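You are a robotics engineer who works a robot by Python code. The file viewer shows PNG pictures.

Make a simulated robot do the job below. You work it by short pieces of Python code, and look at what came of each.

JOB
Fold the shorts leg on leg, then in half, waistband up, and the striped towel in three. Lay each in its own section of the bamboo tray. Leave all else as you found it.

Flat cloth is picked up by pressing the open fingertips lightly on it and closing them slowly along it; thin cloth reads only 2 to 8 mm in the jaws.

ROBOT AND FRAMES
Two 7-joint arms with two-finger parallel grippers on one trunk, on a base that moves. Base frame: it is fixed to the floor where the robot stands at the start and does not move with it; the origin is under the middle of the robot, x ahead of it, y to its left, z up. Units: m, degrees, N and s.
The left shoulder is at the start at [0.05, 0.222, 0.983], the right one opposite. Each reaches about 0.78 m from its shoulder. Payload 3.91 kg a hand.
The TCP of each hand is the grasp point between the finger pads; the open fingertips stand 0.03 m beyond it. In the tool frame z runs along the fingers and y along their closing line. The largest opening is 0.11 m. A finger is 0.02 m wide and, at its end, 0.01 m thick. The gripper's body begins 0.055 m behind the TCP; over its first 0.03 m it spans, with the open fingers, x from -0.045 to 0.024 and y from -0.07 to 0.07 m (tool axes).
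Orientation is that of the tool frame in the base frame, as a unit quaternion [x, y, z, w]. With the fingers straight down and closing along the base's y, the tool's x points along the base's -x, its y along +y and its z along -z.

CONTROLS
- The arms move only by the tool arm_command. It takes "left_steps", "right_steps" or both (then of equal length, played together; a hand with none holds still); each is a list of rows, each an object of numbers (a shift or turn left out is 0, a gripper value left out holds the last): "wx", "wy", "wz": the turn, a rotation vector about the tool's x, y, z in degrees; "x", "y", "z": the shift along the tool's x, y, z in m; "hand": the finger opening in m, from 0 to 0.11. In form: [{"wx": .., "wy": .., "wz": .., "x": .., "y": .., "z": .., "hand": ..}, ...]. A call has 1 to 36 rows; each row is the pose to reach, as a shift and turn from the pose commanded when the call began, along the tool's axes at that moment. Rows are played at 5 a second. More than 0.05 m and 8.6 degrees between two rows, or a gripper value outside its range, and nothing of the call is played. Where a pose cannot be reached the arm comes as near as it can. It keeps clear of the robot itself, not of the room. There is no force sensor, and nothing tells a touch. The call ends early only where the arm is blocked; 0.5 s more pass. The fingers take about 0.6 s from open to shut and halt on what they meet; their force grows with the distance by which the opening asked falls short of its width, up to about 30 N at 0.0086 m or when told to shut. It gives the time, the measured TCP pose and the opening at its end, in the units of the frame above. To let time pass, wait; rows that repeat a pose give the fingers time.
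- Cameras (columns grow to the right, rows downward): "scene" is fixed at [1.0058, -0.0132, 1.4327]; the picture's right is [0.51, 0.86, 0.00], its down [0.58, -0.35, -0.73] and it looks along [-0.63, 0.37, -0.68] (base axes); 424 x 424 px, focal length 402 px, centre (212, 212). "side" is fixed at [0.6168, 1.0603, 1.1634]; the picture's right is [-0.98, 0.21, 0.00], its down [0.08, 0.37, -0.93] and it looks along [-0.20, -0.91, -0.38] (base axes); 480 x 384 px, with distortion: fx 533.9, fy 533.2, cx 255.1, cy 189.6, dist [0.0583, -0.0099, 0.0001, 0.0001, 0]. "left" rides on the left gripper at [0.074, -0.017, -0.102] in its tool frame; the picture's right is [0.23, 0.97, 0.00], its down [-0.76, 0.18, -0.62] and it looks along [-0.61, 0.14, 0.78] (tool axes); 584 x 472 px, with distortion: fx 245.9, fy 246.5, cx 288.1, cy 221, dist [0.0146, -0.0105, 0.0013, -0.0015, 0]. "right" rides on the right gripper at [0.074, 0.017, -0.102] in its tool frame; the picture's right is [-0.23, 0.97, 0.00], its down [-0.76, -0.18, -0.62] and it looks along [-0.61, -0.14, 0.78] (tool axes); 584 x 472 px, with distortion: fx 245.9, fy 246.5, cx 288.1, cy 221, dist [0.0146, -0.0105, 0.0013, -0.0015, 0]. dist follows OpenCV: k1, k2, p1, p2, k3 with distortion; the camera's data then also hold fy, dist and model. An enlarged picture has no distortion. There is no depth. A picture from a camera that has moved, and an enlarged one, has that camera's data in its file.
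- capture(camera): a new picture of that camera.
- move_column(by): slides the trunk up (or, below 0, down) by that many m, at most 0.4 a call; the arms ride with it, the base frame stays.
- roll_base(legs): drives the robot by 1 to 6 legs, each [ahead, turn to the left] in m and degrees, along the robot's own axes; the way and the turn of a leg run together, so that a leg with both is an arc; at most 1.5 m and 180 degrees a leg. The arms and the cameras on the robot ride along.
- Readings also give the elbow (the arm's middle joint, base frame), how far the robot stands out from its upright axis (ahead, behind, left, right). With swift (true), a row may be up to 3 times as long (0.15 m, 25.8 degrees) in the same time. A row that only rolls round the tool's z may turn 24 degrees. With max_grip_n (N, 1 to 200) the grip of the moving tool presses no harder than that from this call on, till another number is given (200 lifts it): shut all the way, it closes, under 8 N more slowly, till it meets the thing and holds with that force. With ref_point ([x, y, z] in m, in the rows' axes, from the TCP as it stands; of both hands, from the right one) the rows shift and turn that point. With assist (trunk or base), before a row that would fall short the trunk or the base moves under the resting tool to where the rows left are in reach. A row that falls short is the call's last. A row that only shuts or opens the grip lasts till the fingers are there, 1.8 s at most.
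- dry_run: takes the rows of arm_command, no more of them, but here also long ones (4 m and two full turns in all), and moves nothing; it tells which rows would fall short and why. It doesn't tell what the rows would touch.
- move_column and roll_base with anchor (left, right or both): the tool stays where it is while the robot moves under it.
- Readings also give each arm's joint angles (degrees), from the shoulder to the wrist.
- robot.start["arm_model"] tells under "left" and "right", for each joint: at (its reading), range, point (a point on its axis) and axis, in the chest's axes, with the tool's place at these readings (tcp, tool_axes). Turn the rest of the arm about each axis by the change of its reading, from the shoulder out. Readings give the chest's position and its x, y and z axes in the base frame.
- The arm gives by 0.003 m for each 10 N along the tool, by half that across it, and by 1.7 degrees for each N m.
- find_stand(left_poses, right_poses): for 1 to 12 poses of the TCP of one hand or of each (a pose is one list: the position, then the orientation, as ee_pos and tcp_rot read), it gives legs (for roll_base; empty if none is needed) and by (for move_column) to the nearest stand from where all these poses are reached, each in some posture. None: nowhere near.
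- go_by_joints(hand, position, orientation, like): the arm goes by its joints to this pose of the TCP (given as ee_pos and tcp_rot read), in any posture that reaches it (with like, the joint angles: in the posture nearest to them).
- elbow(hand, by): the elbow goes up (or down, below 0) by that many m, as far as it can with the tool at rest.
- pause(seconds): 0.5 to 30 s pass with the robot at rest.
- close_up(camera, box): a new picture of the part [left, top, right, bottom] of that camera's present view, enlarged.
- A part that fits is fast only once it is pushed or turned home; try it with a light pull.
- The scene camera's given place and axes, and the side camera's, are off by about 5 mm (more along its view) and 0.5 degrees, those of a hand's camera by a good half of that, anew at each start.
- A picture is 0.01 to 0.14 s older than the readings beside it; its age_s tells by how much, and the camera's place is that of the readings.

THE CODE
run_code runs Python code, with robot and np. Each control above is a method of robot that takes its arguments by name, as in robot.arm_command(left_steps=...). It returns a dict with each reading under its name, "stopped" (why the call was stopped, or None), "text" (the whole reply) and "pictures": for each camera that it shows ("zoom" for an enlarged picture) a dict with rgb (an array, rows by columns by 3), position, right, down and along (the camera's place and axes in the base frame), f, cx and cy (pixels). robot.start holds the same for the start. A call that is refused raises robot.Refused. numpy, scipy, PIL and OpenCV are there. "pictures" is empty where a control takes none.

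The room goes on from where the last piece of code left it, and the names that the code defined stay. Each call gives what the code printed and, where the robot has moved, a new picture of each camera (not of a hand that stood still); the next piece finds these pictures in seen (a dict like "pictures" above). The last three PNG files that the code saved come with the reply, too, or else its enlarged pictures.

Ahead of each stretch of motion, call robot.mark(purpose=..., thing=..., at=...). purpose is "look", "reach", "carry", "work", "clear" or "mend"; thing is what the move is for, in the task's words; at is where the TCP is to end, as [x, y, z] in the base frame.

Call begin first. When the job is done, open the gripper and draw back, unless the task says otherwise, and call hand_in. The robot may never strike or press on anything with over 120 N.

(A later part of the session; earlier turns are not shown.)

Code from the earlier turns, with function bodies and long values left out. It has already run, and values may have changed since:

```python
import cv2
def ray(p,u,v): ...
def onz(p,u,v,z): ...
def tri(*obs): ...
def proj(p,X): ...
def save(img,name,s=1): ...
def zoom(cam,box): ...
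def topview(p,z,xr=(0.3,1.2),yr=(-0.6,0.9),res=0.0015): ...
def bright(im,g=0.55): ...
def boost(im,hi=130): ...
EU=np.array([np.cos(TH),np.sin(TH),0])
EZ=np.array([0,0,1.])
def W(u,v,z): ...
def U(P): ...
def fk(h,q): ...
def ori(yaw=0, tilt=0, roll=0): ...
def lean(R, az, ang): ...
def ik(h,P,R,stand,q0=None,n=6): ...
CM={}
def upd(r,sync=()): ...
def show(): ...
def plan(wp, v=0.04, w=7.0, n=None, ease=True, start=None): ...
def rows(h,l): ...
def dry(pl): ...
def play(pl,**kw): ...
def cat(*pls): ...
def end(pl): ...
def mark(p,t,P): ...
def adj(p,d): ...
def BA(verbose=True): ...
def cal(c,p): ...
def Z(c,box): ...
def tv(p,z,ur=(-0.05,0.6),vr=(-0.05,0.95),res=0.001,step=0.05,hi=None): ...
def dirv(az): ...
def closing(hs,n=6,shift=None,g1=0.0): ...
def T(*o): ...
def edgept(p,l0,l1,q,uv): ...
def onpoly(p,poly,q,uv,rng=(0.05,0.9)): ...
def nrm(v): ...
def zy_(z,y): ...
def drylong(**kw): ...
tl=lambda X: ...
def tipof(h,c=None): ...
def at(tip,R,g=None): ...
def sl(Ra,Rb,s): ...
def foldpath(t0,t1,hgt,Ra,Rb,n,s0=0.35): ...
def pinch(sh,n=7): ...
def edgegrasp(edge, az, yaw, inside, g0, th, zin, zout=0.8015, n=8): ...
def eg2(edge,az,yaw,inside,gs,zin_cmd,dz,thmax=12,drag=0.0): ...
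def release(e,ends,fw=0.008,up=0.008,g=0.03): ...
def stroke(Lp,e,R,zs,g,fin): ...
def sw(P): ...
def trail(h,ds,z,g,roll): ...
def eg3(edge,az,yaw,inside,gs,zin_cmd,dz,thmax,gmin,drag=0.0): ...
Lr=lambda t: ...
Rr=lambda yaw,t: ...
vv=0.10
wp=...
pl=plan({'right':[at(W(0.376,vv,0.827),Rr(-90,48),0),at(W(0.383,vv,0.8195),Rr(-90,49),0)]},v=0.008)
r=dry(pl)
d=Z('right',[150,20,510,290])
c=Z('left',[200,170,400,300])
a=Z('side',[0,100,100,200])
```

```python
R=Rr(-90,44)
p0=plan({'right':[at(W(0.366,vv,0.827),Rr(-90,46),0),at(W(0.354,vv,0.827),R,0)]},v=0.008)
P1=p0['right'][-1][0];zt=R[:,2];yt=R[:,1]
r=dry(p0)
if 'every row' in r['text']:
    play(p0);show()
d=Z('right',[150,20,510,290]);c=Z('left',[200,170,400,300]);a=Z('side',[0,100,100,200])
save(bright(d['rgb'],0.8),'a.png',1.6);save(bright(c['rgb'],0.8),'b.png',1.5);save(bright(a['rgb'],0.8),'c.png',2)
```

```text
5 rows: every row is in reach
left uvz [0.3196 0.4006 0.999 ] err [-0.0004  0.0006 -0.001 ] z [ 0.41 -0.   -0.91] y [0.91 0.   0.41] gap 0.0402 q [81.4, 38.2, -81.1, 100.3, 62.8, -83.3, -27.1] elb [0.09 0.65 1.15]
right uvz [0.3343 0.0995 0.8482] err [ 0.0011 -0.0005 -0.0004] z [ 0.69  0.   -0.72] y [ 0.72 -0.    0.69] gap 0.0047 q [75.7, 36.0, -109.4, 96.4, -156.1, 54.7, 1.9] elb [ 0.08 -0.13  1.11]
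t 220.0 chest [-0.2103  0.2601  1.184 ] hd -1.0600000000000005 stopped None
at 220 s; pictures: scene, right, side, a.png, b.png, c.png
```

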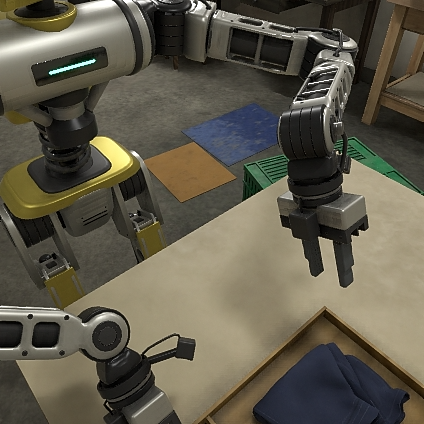

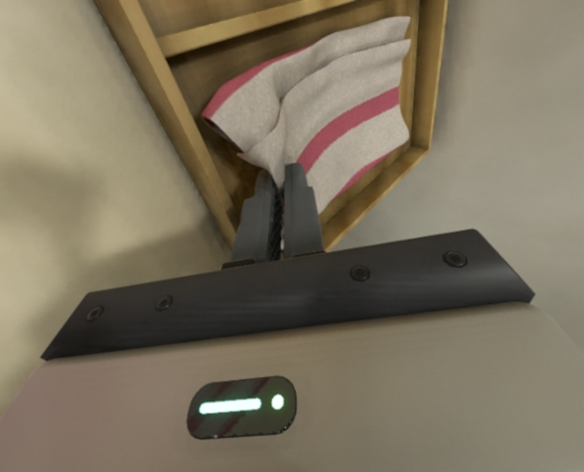

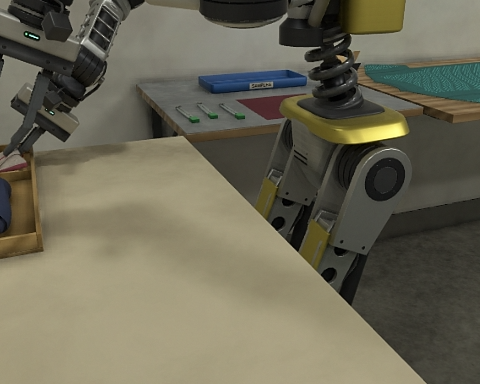

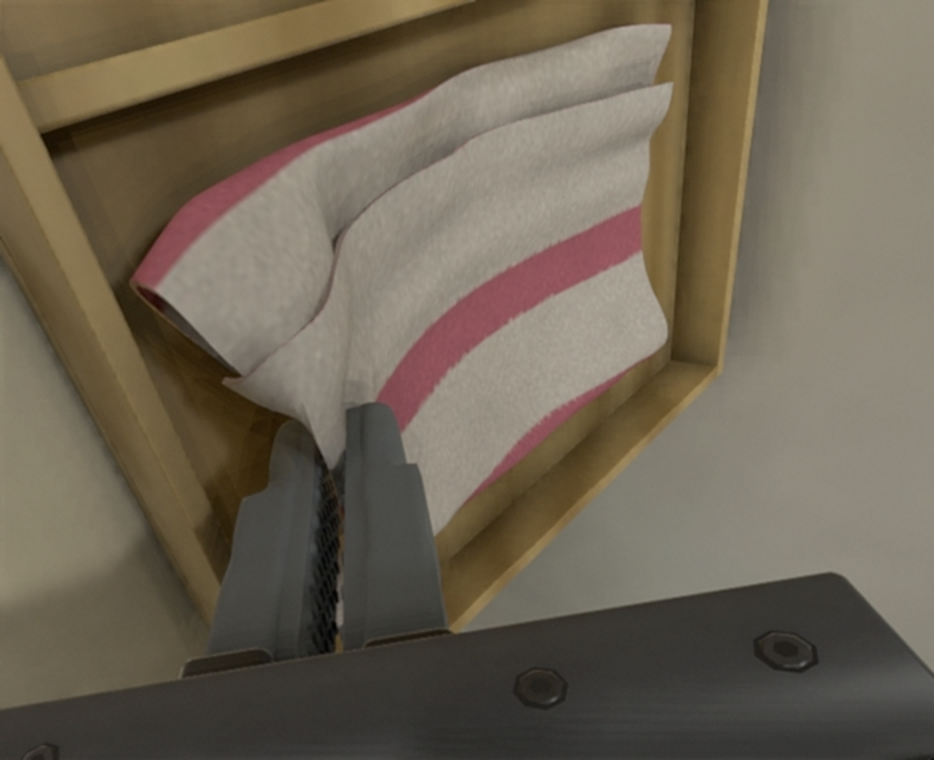

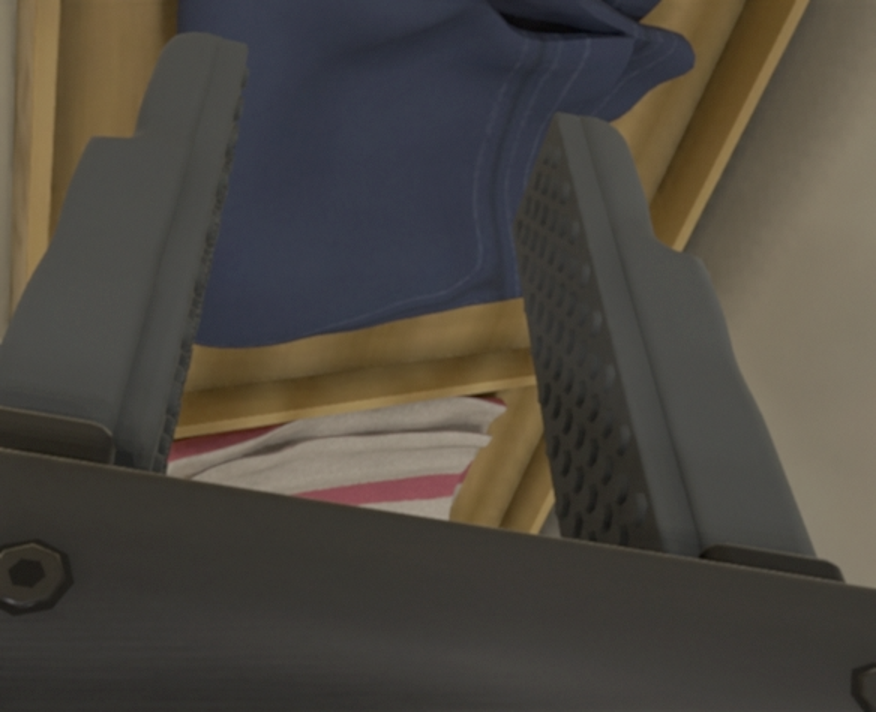

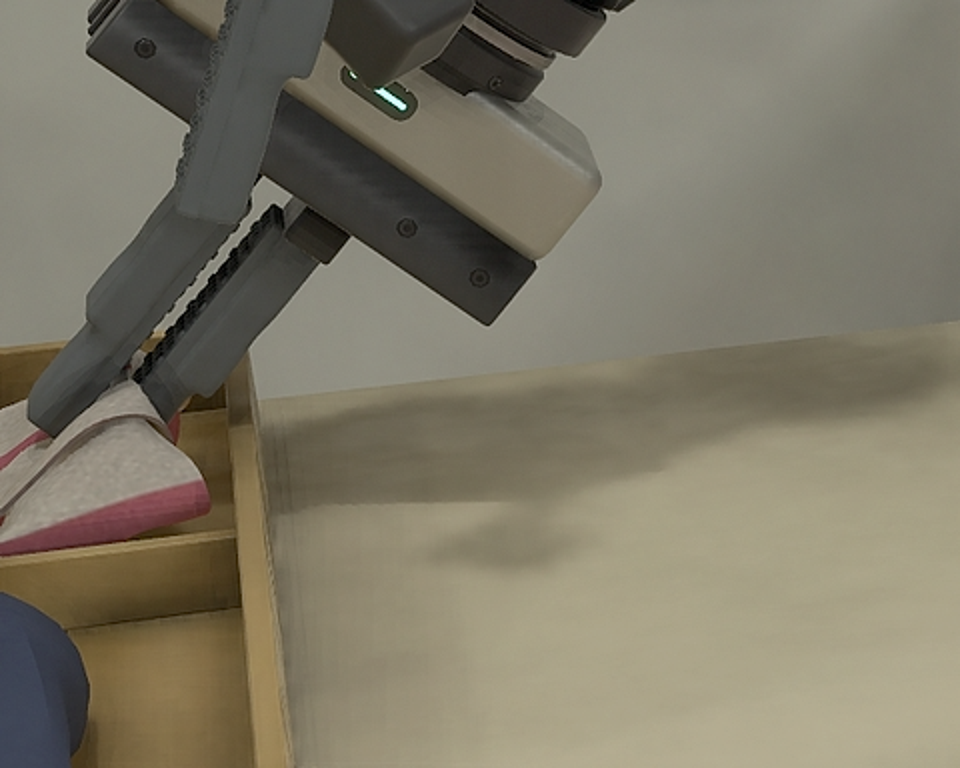

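```python
P1=at(W(0.360,vv,0.8235),R)[0]
p0={'right':[[P1,R,0.0],[P1+yt*0.007,R,0.019],[P1+yt*0.011-zt*0.005,R,0.026]]}
Pq=P1+yt*0.011
fin=(W(0.33,0.115,1.0),Rr(-90,22),0.045)
p1=plan({'right':[(Pq-zt*0.03,R,0.028),(Pq-zt*0.055+EZ*0.004,R,0.03),(W(0.305,0.105,0.94),Rr(-90,35),0.04),fin]},v=0.02,w=6,start=end(p0))
pl=cat(p0,p1);r=dry(pl)
if 'every row' in r['text']:
    mark('clear','striped towel',fin[0]);play(pl);show()
d=Z('right',[150,60,410,270]);c=Z('left',[200,170,400,300]);a=Z('side',[0,120,80,200])
save(bright(d['rgb'],0.8),'a.png',1.6);save(bright(c['rgb'],0.8),'b.png',1.5);save(bright(a['rgb'],0.8),'c.png',2)
```

```text
13 rows: every row is in reach
left uvz [0.3196 0.4006 0.999 ] err [-0.0004  0.0006 -0.001 ] z [ 0.41 -0.   -0.91] y [0.91 0.   0.41] gap 0.0402 q [81.2, 38.2, -81.2, 100.3, 62.7, -83.1, -27.1] elb [0.09 0.65 1.15]
right uvz [0.3312 0.1161 0.9996] err [ 0.0012  0.0011 -0.0004] z [ 0.38  0.01 -0.93] y [0.93 0.   0.38] gap 0.0455 q [95.8, 34.1, -99.7, 93.8, -104.9, 72.0, -27.9] elb [ 0.1  -0.12  1.21]
t 223.4 chest [-0.2098  0.2599  1.1876] hd -1.0600000000000005 stopped None
at 223 s; pictures: scene, right, side, a.png, b.png, c.png
```

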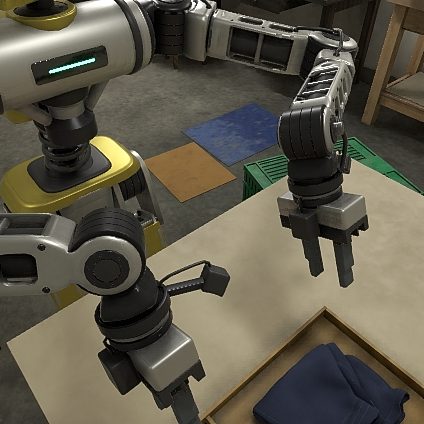

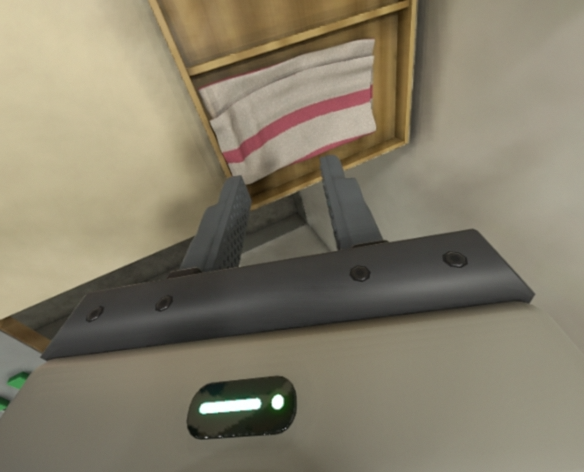

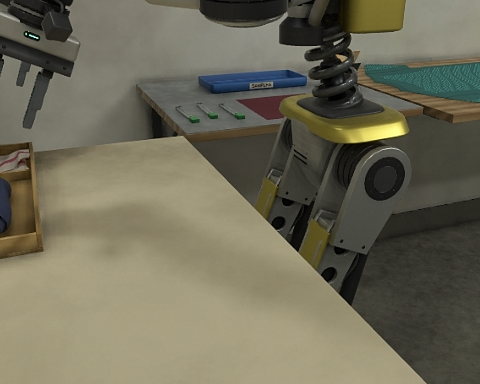

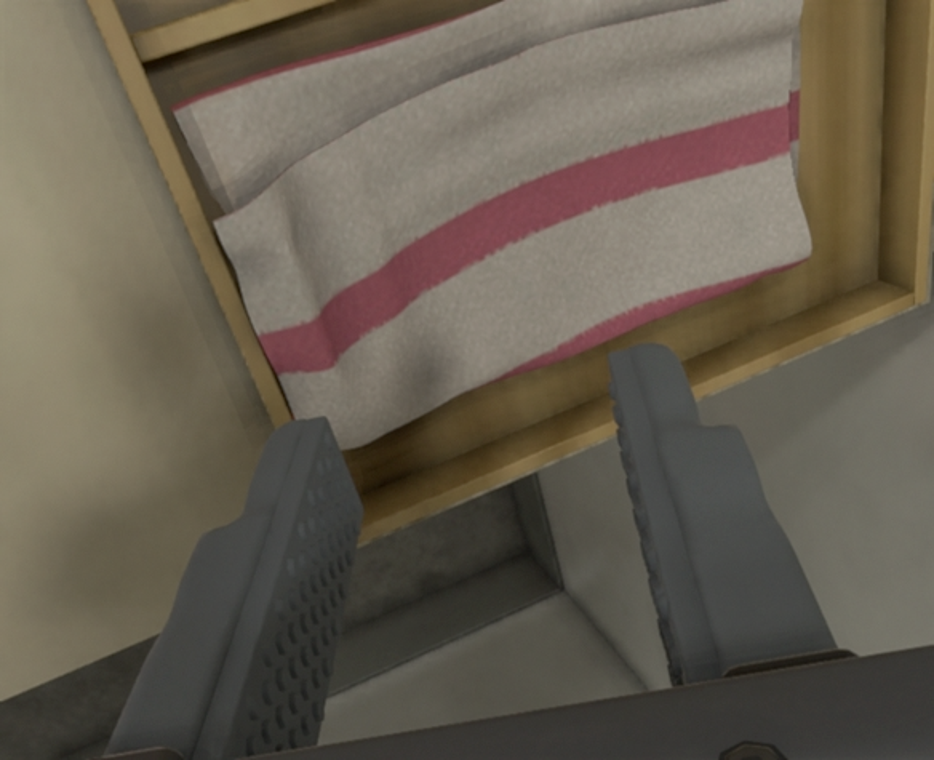

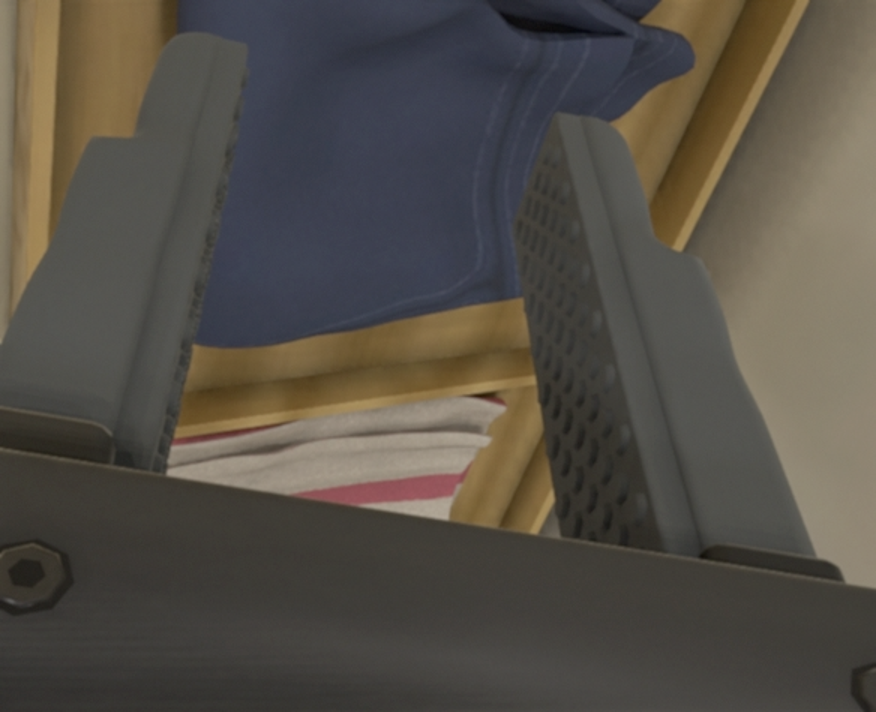

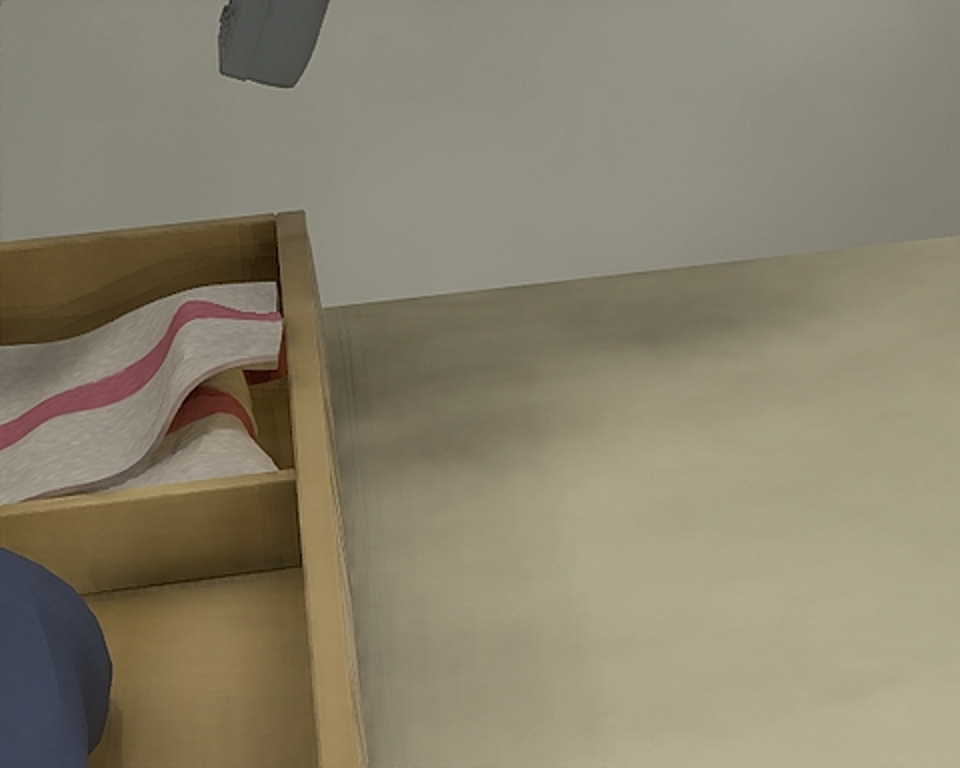

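```python
d=Z('right',[180,10,420,204]);save(bright(d['rgb'],0.8),'a.png',1.7)
save(tv(d,0.814,(0.29,0.59),(-0.01,0.21),0.0004,0.02),'b.png')
d2=Z('right',[190,100,290,190]);a2=Z('side',[0,135,45,180])
save(np.hstack([cv2.resize(bright(d2['rgb'],0.8).astype(np.uint8),None,fx=1.2,fy=1.2)[:560],cv2.resize(bright(a2['rgb'],0.8).astype(np.uint8),None,fx=1.5,fy=1.5)[:560]]),'c.png')
print(U(d['position']),d2['rgb'].shape,a2['rgb'].shape)
```

```text
[0.3089 0.1875 1.102 ] (475, 584, 3) (384, 480, 3)
at 223 s; pictures: a.png, b.png, c.png
```

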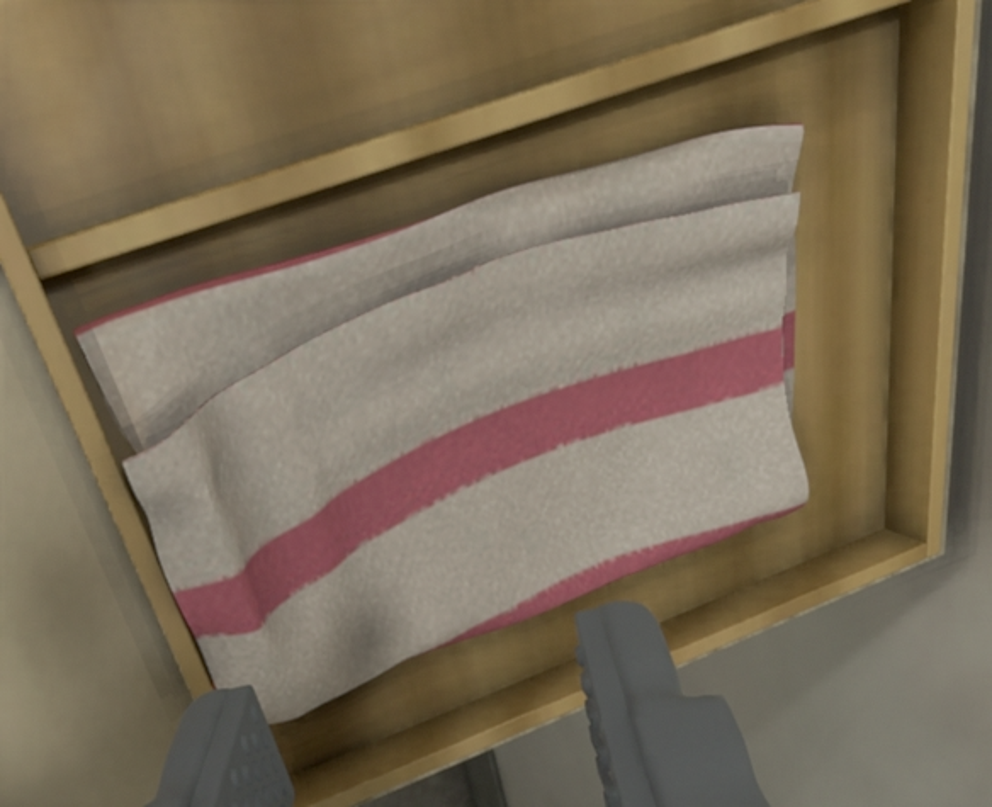

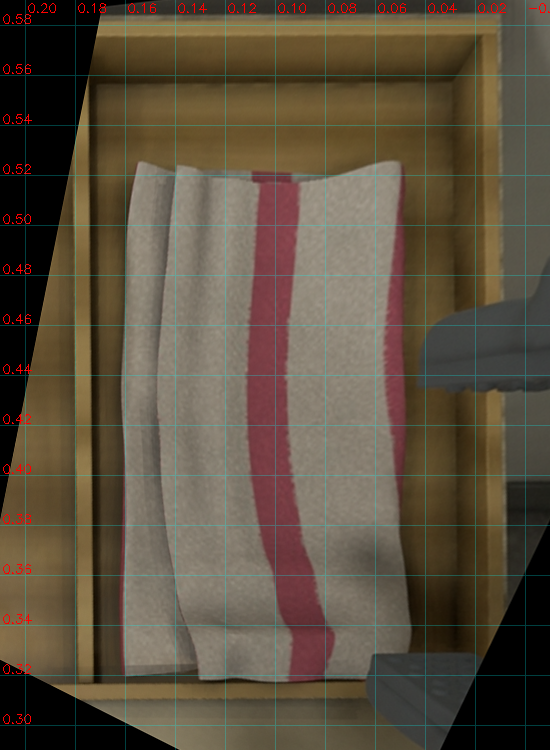

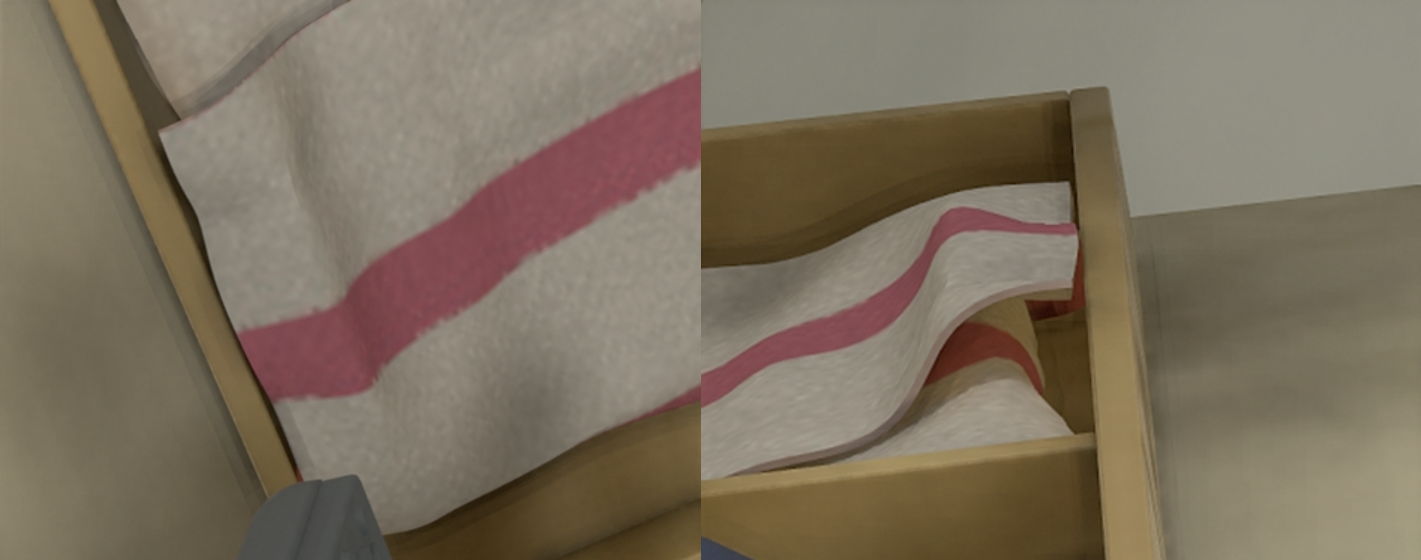

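```python
T((d2,345/1.2,298/1.2),(a2,(958-701)/1.5,232/1.5))
T((d2,240/1.2,331/1.2),(a2,(1077-701)/1.5,234/1.5))
T((d2,161/1.2,130/1.2),(a2,(1071-701)/1.5,288/1.5))
T((d2,375/1.2,380/1.2),(a2,(955-701)/1.5,209/1.5))
a3=Z('side',[8,145,38,175]);save(boost(a3['rgb'],170),'a.png',2)
s3=Z('scene',[170,384,230,424]);save(boost(s3['rgb'],170),'b.png',1.5)
```

```text
[0.3356 0.0999 0.8329] [0.0008, 0.0008]
[0.3183 0.1    0.8306] [0.0004, 0.0004]
[0.319  0.1343 0.8333] [0.0006, 0.0006]
[0.336  0.084  0.8316] [0.0006, 0.0006]
at 223 s; pictures: a.png, b.png
```

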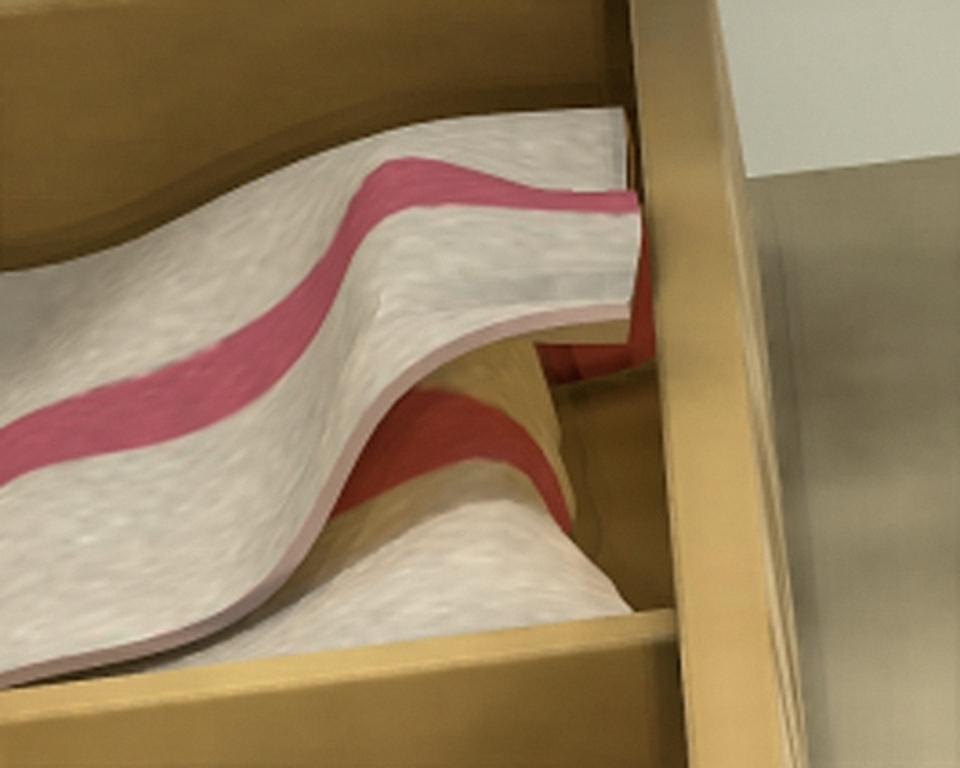

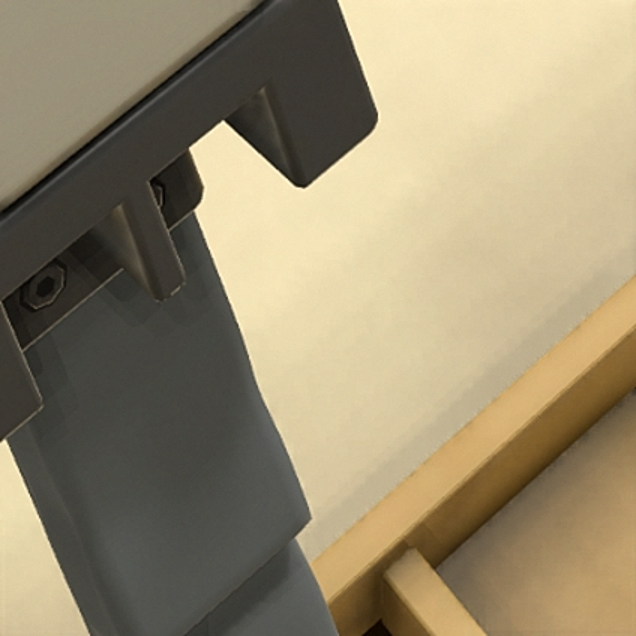

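```python
def nf(u,z,t,g=0.045,v=0.102):
    # pose with the lowest point of the near fingertip at (u,v,z)
    R=Rr(-90,t);N=W(u,v,z)+R[:,1]*0.007
    return at(N+R[:,1]*g/2,R,g)
pa=plan({'right':[nf(0.455,0.87,36),nf(0.474,0.826,40)]},v=0.03)
pb=plan({'right':[nf(0.476,0.8065,40)]},v=0.008,start=end(pa),ease=False)
pc=plan({'right':[nf(0.497,0.8065,40)]},v=0.005,start=end(pb))
r=dry(cat(pa,pb,pc))
if 'every row' in r['text']:
    mark('work','striped towel',pc['right'][-1][0]);play(cat(pa,pb));show()
d=Z('right',[150,40,450,280]);save(bright(d['rgb'],0.8),'a.png',1.6)
```

```text
18 rows: every row is in reach
left uvz [0.318  0.4014 0.9992] err [-0.002   0.0014 -0.0008] z [ 0.41 -0.01 -0.91] y [0.91 0.   0.41] gap 0.0402 q [81.2, 38.2, -81.2, 100.3, 62.6, -83.1, -27.1] elb [0.09 0.65 1.15]
right uvz [0.481  0.1028 0.8526] err [0.0017 0.0008 0.0042] z [ 0.64  0.01 -0.77] y [0.77 0.   0.64] gap 0.0446 q [74.6, 13.5, -102.4, 43.7, -121.7, 37.0, -38.6] elb [ 0.12 -0.02  1.1 ]
t 226.1 chest [-0.2111  0.26    1.1862] hd -1.0600000000000005 stopped None
at 226 s; pictures: scene, right, side, a.png
```

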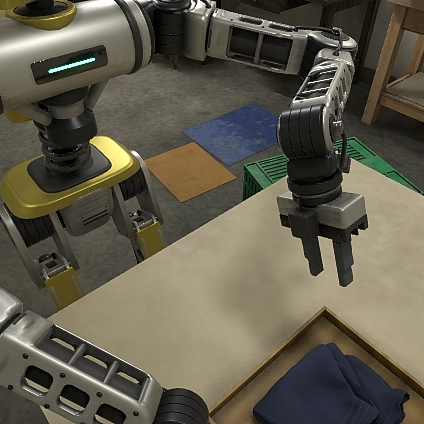

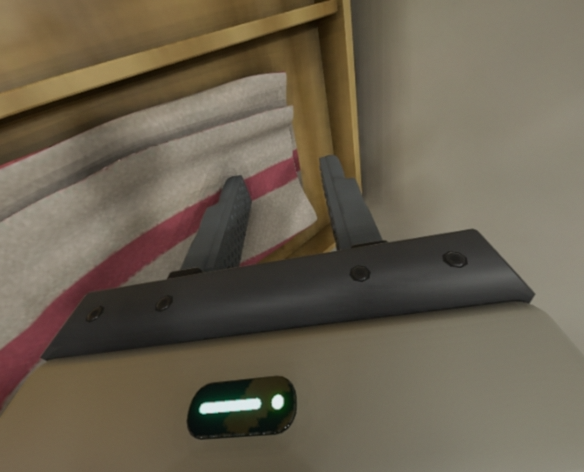

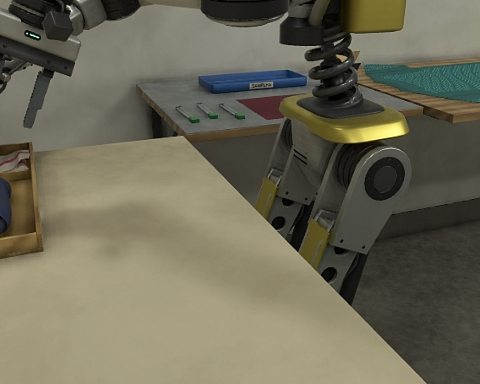

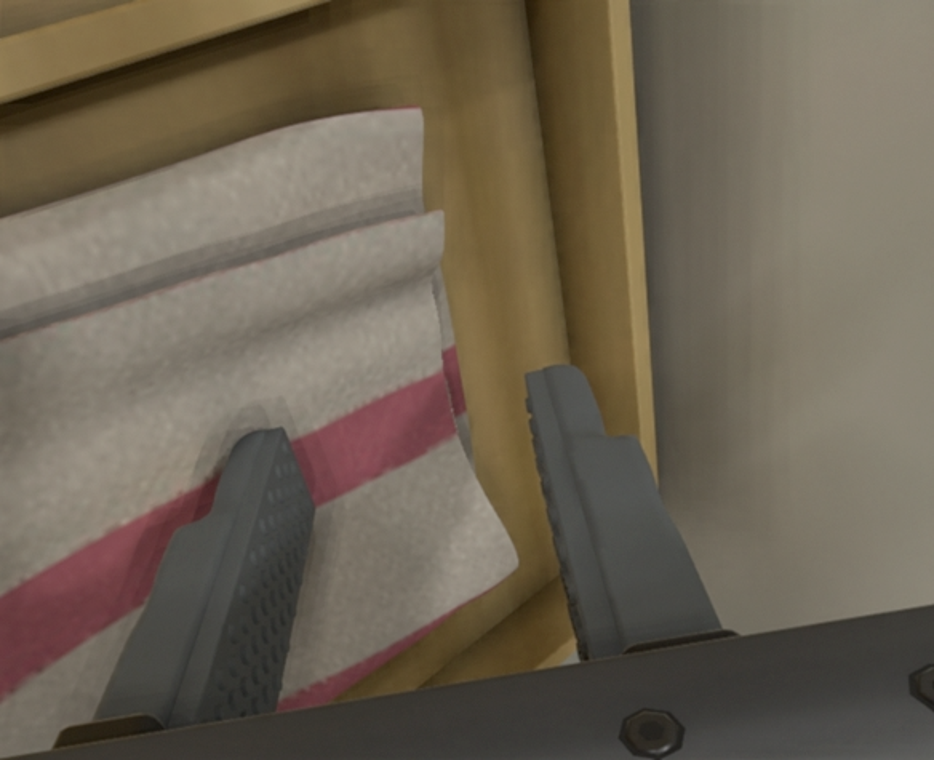

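```python
pc=plan({'right':[nf(0.478,0.8085,40),nf(0.496,0.8085,40)]},v=0.005)
play(pc);show()
d=Z('right',[150,40,450,280]);save(bright(d['rgb'],0.8),'a.png',1.6)
a2=Z('side',[0,135,60,195]);save(bright(a2['rgb'],0.8),'b.png',1.8)
```

```text
left uvz [0.3184 0.4015 0.9989] err [-0.0016  0.0015 -0.0011] z [ 0.41 -0.   -0.91] y [0.91 0.   0.41] gap 0.0402 q [81.2, 38.2, -81.2, 100.3, 62.6, -83.1, -27.1] elb [0.09 0.65 1.15]
right uvz [0.5004 0.102  0.8532] err [0.0011 0.     0.0028] z [ 0.64  0.01 -0.77] y [0.77 0.   0.64] gap 0.0448 q [73.0, 6.9, -99.1, 29.1, -113.4, 34.8, -51.8] elb [0.12 0.02 1.1 ]
t 227.4 chest [-0.2106  0.2602  1.186 ] hd -1.0600000000000005 stopped None
at 227 s; pictures: scene, right, side, a.png, b.png
```

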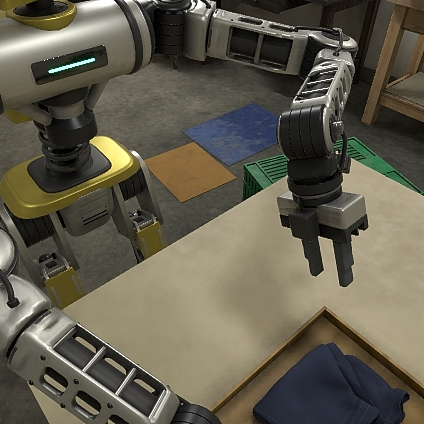

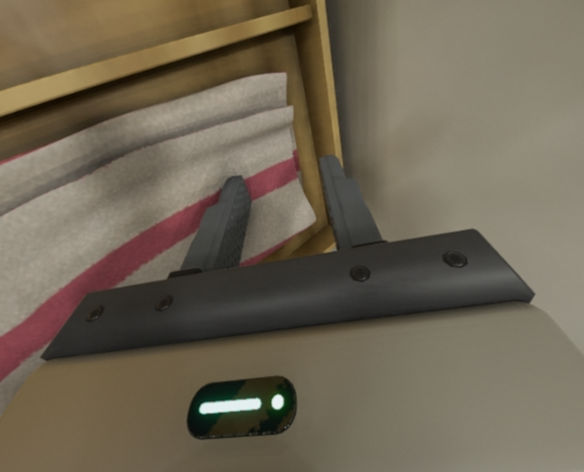

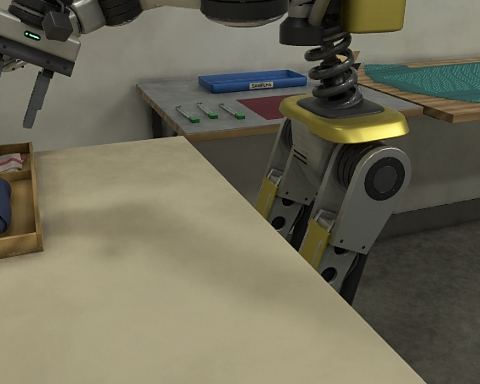

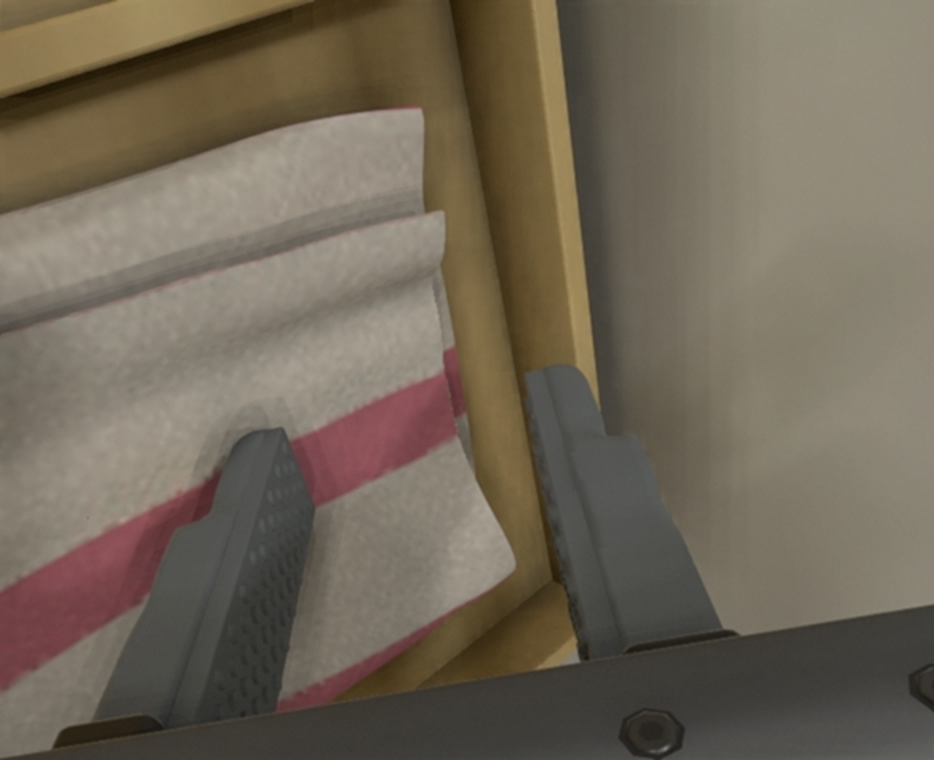

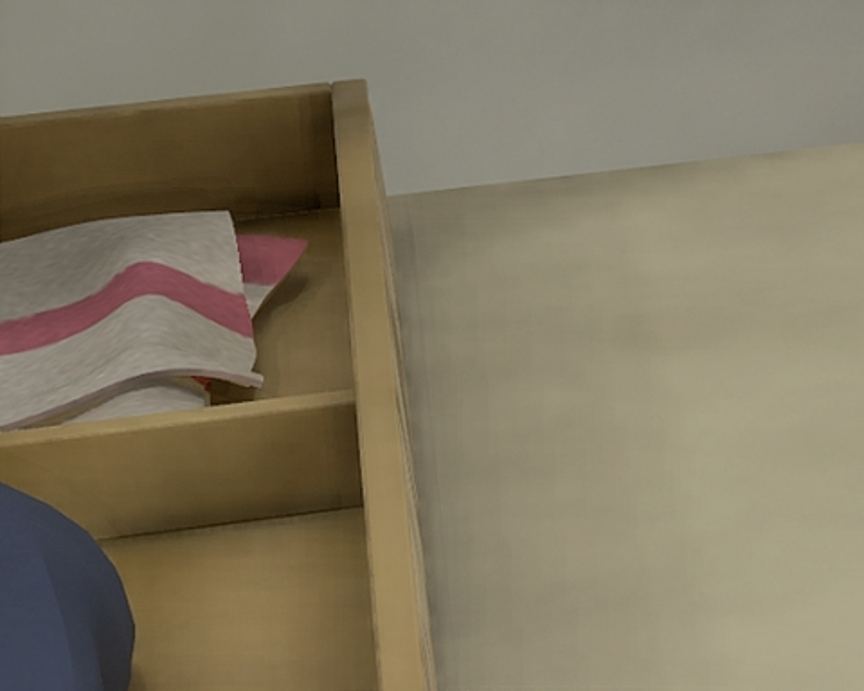

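```python
def onv(p,x,y,v):
    A=U(onz(p,x,y,0.80));B=U(onz(p,x,y,0.84));t=(v-A[1])/(B[1]-A[1]);return A+t*(B-A)
print(onv(a2,152/1.8,293/1.8,0.108),onv(a2,145/1.8,263/1.8,0.091),onv(a2,253/1.8,337/1.8,0.108),onv(a2,262/1.8,380/1.8,0.14),onv(a2,230/1.8,211/1.8,0.06),onv(a2,307/1.8,240/1.8,0.06))
a3=Z('side',[0,148,30,172]);save(boost(a3['rgb'],170),'a.png',2)
```

```text
[0.3483 0.108  0.8227] [0.3496 0.091  0.8226] [0.3344 0.108  0.8132] [0.3327 0.14   0.8165] [0.3369 0.06   0.8203] [0.3256 0.06   0.8136]
at 227 s; pictures: a.png
```

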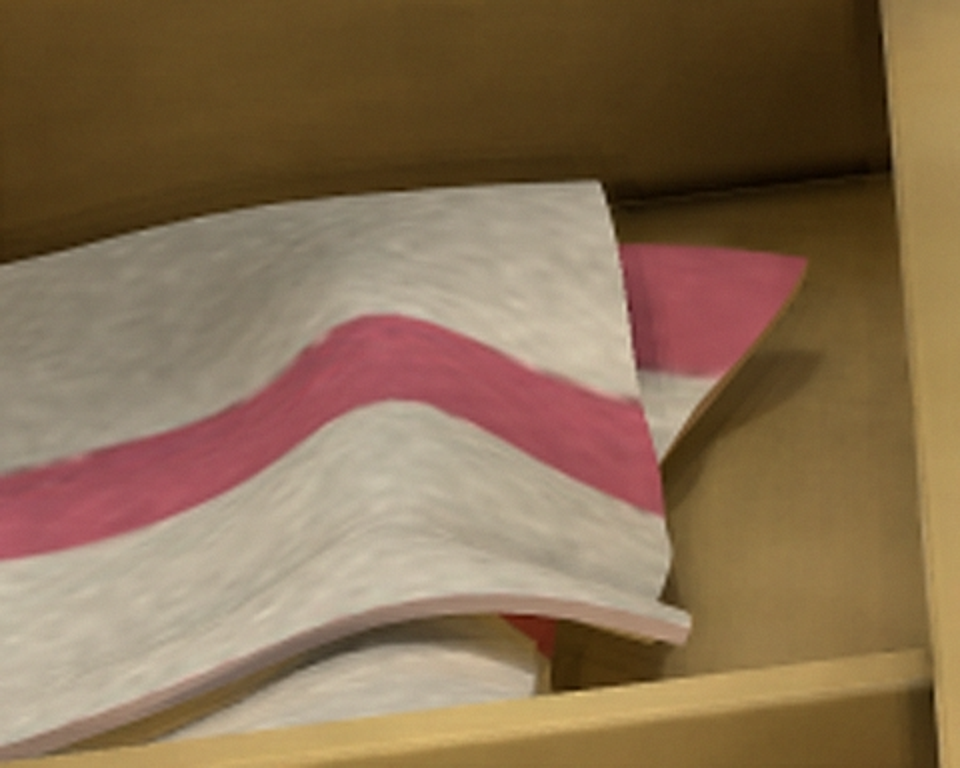

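```python
fin=(W(0.27,0.125,1.0),Rr(-90,18),0.05)
P,R,g=CM['right']
pl=plan({'right':[(P+EZ*0.018-EU*0.003,R,0.045),(P+EZ*0.07-EU*0.06,Rr(-90,36),0.048),fin]},v=0.03)
r=dry(pl)
if 'every row' in r['text']:
    mark('clear','striped towel',fin[0]);play(pl);show()
d=Z('right',[200,20,460,230]);save(bright(d['rgb'],0.8),'a.png',1.6)
za=Z('left',[290,110,380,200]); save(boost(za['rgb'],120),'b.png',1.6)
zb=Z('scene',[344,364,414,424]); save(boost(zb['rgb'],100),'c.png',2.2)
```

```text
12 rows: every row is in reach
left uvz [0.3194 0.3999 0.9968] err [-0.0006 -0.0001 -0.0032] z [ 0.41 -0.   -0.91] y [0.91 0.   0.41] gap 0.0402 q [81.3, 38.2, -81.1, 100.3, 62.8, -83.2, -27.1] elb [0.09 0.65 1.15]
right uvz [0.2712 0.124  1.0002] err [ 0.0012 -0.001   0.0002] z [ 0.31  0.   -0.95] y [0.95 0.   0.31] gap 0.049 q [97.6, 37.3, -100.3, 105.5, -102.3, 76.1, -20.6] elb [ 0.08 -0.13  1.21]
t 230.3 chest [-0.2086  0.2598  1.1853] hd -1.0600000000000005 stopped None
at 230 s; pictures: scene, right, side, a.png, b.png, c.png
```

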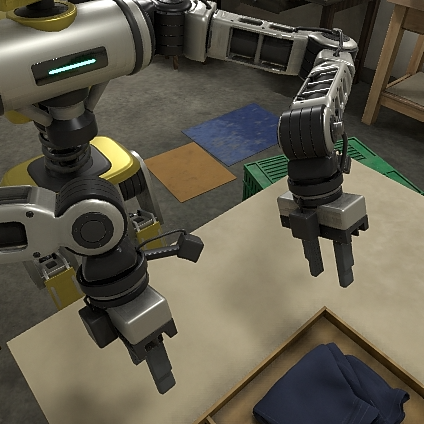

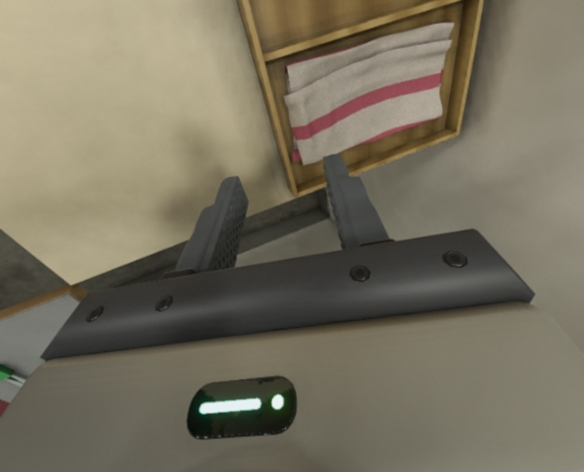

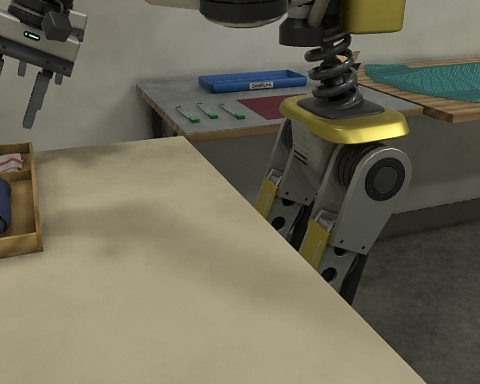

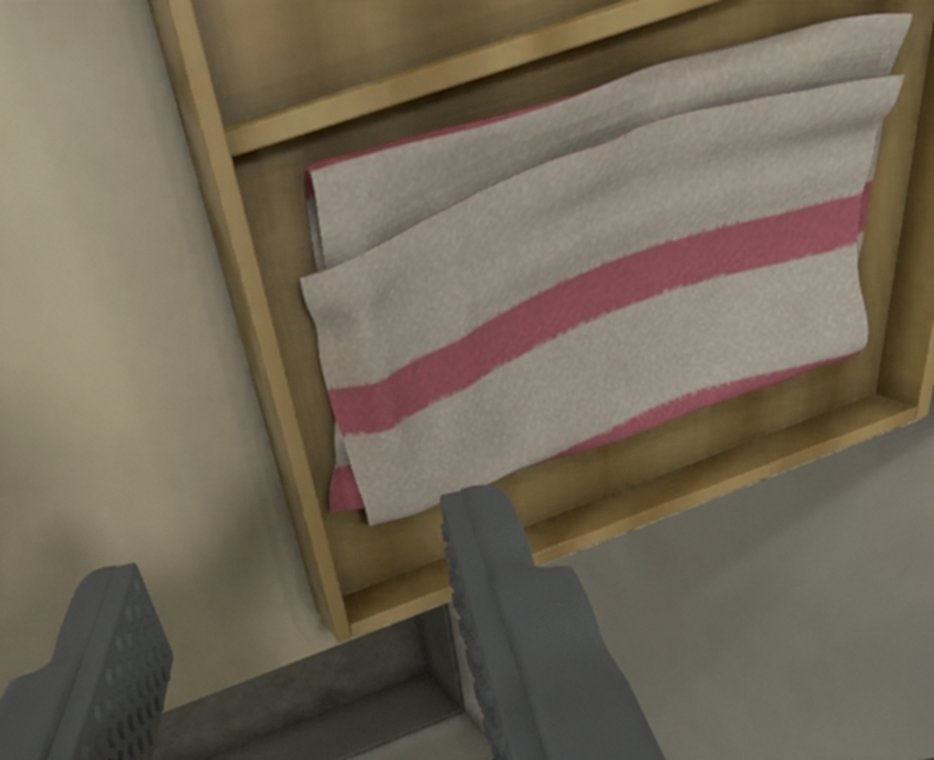

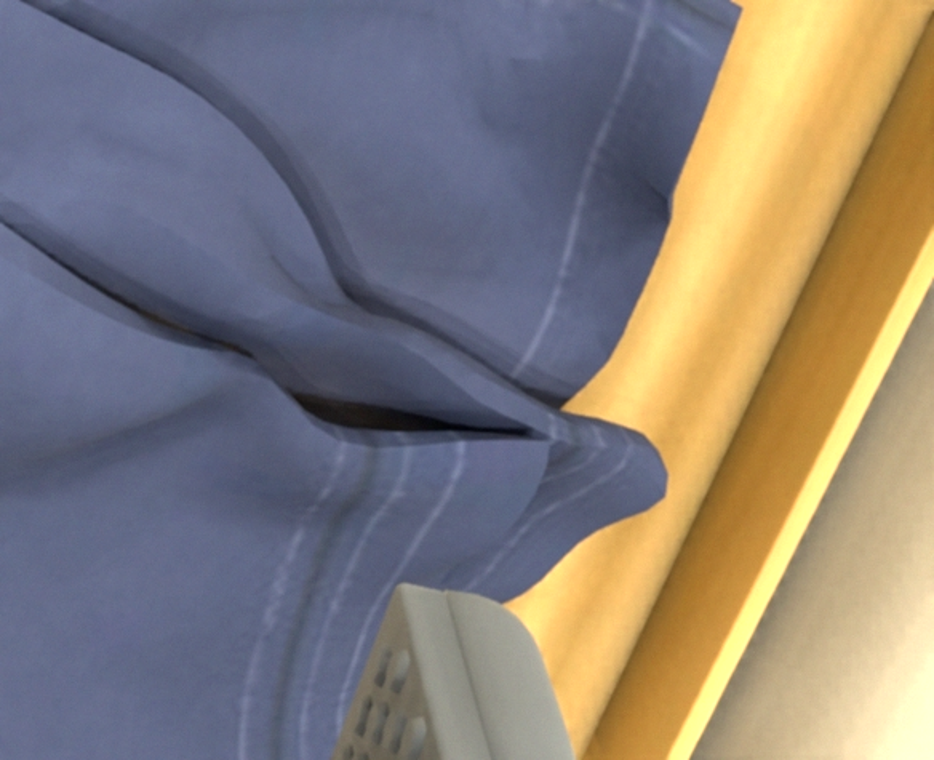

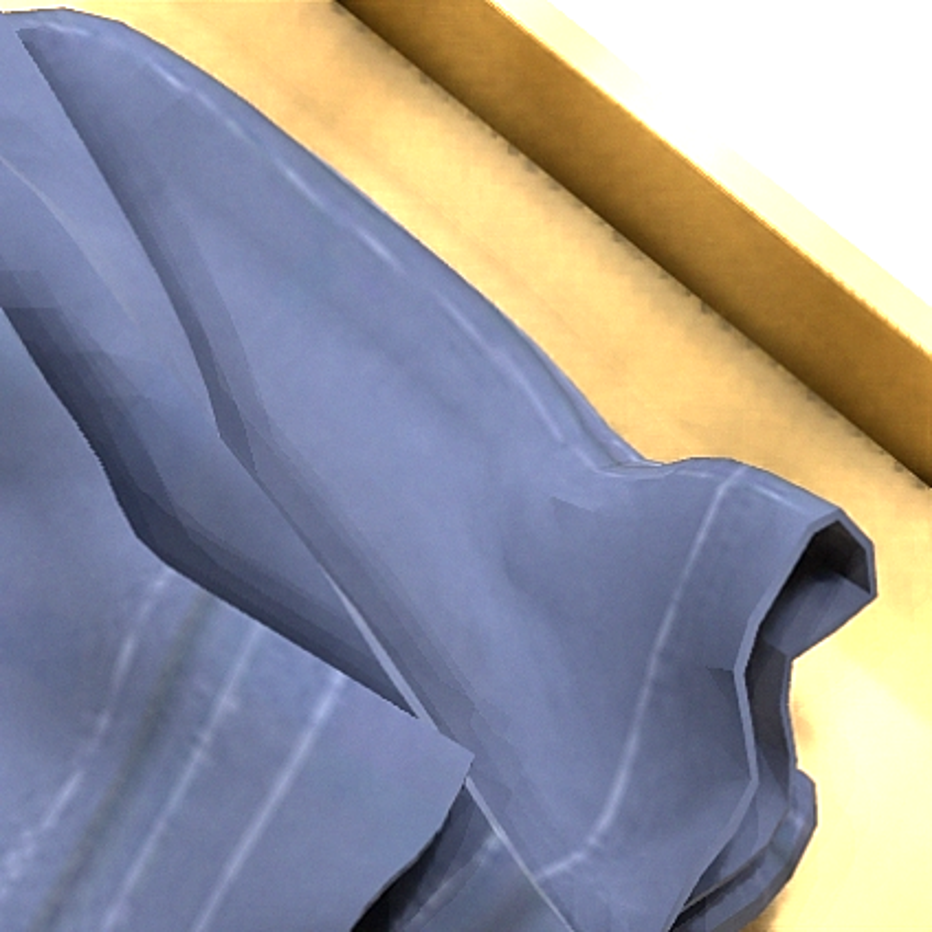

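```python
import os
print(sorted(os.listdir('.'))[:50])
pics=[k for k,v in globals().items() if isinstance(v,dict) and 'rgb' in v]
print([(k,globals()[k]['rgb'].shape) for k in pics])
print(robot.start['pictures'].keys())
sp=robot.start['pictures']
save(boost(sp['scene']['rgb'],170),'a.png',2.2);save(boost(sp['side']['rgb'],170),'b.png',2)
for nm,p,q in [('top corner',(549,441),(472,757)),('top stitch3',(461,434),(337,678)),('top stitch1',(341,432),(168,572)),('2nd stitch',(553,425),(500,832)),('2nd knee',(345,295),(222,437))]:
    print(nm,end=' ');T((za,p[0]/1.6,p[1]/1.6),(zb,q[0]/2.2,q[1]/2.2))
```

```text
['.link', '.mark', '.new', '.shown', 'a.png', 'b.png', 'c.png', 'now.json', 'pics', 'printed.txt']
[('c', (475, 584, 3)), ('z1', (424, 424, 3)), ('z2', (424, 424, 3)), ('z3', (384, 480, 3)), ('z', (475, 584, 3)), ('a', (384, 480, 3)), ('b', (424, 424, 3)), ('zs', (424, 424, 3)), ('zd', (384, 480, 3)), ('zd2', (384, 480, 3)), ('L', (472, 584, 3)), ('Sc', (424, 424, 3)), ('Sd', (384, 480, 3)), ('d', (475, 584, 3)), ('zc', (475, 584, 3)), ('zr', (475, 584, 3)), ('zl', (475, 584, 3)), ('zc_', (475, 584, 3)), ('zy', (475, 584, 3)), ('za', (475, 584, 3)), ('zb', (424, 424, 3)), ('zf', (384, 480, 3)), ('zg', (424, 424, 3)), ('R0r', (472, 584, 3)), ('R1r', (472, 584, 3)), ('L0', (472, 584, 3)), ('L1', (472, 584, 3)), ('a0', (384, 480, 3)), ('b0', (424, 424, 3)), ('a2', (384, 480, 3)), ('pl_', (472, 584, 3)), ('a3', (384, 480, 3)), ('rr', (472, 584, 3)), ('sc', (424, 424, 3)), ('sd', (384, 480, 3)), ('lf', (472, 584, 3)), ('ll', (472, 584, 3)), ('d2', (475, 584, 3)), ('c2', (475, 584, 3)), ('c1_', (475, 584, 3)), ('c3', (475, 584, 3)), ('s0', (384, 480, 3)), ('z2c', (384, 480, 3)), ('z1c', (424, 424, 3)), ('zy2', (475, 584, 3)), ('b2', (424, 424, 3)), ('b3', (424, 424, 3)),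 ('ps', (424, 424, 3)), ('pr_', (472, 584, 3)), ('z4', (475, 584, 3)), ('zt_', (424, 424, 3)), ('zs_', (384, 480, 3)), ('full', (472, 584, 3)), ('s3', (424, 424, 3))]
dict_keys(['scene', 'right', 'left', 'side'])
top corner [0.4761 0.3563 0.8542] [0.0005, 0.0005]
top stitch3 [0.4623 0.3549 0.8502] [0.0007, 0.0007]
top stitch1 [0.4437 0.3526 0.8461] [0.0006, 0.0006]
2nd stitch [0.482  0.3556 0.8474] [0.0004, 0.0004]
2nd knee [0.4388 0.3721 0.8424] [0.001, 0.001]
at 230 s; pictures: a.png, b.png
```

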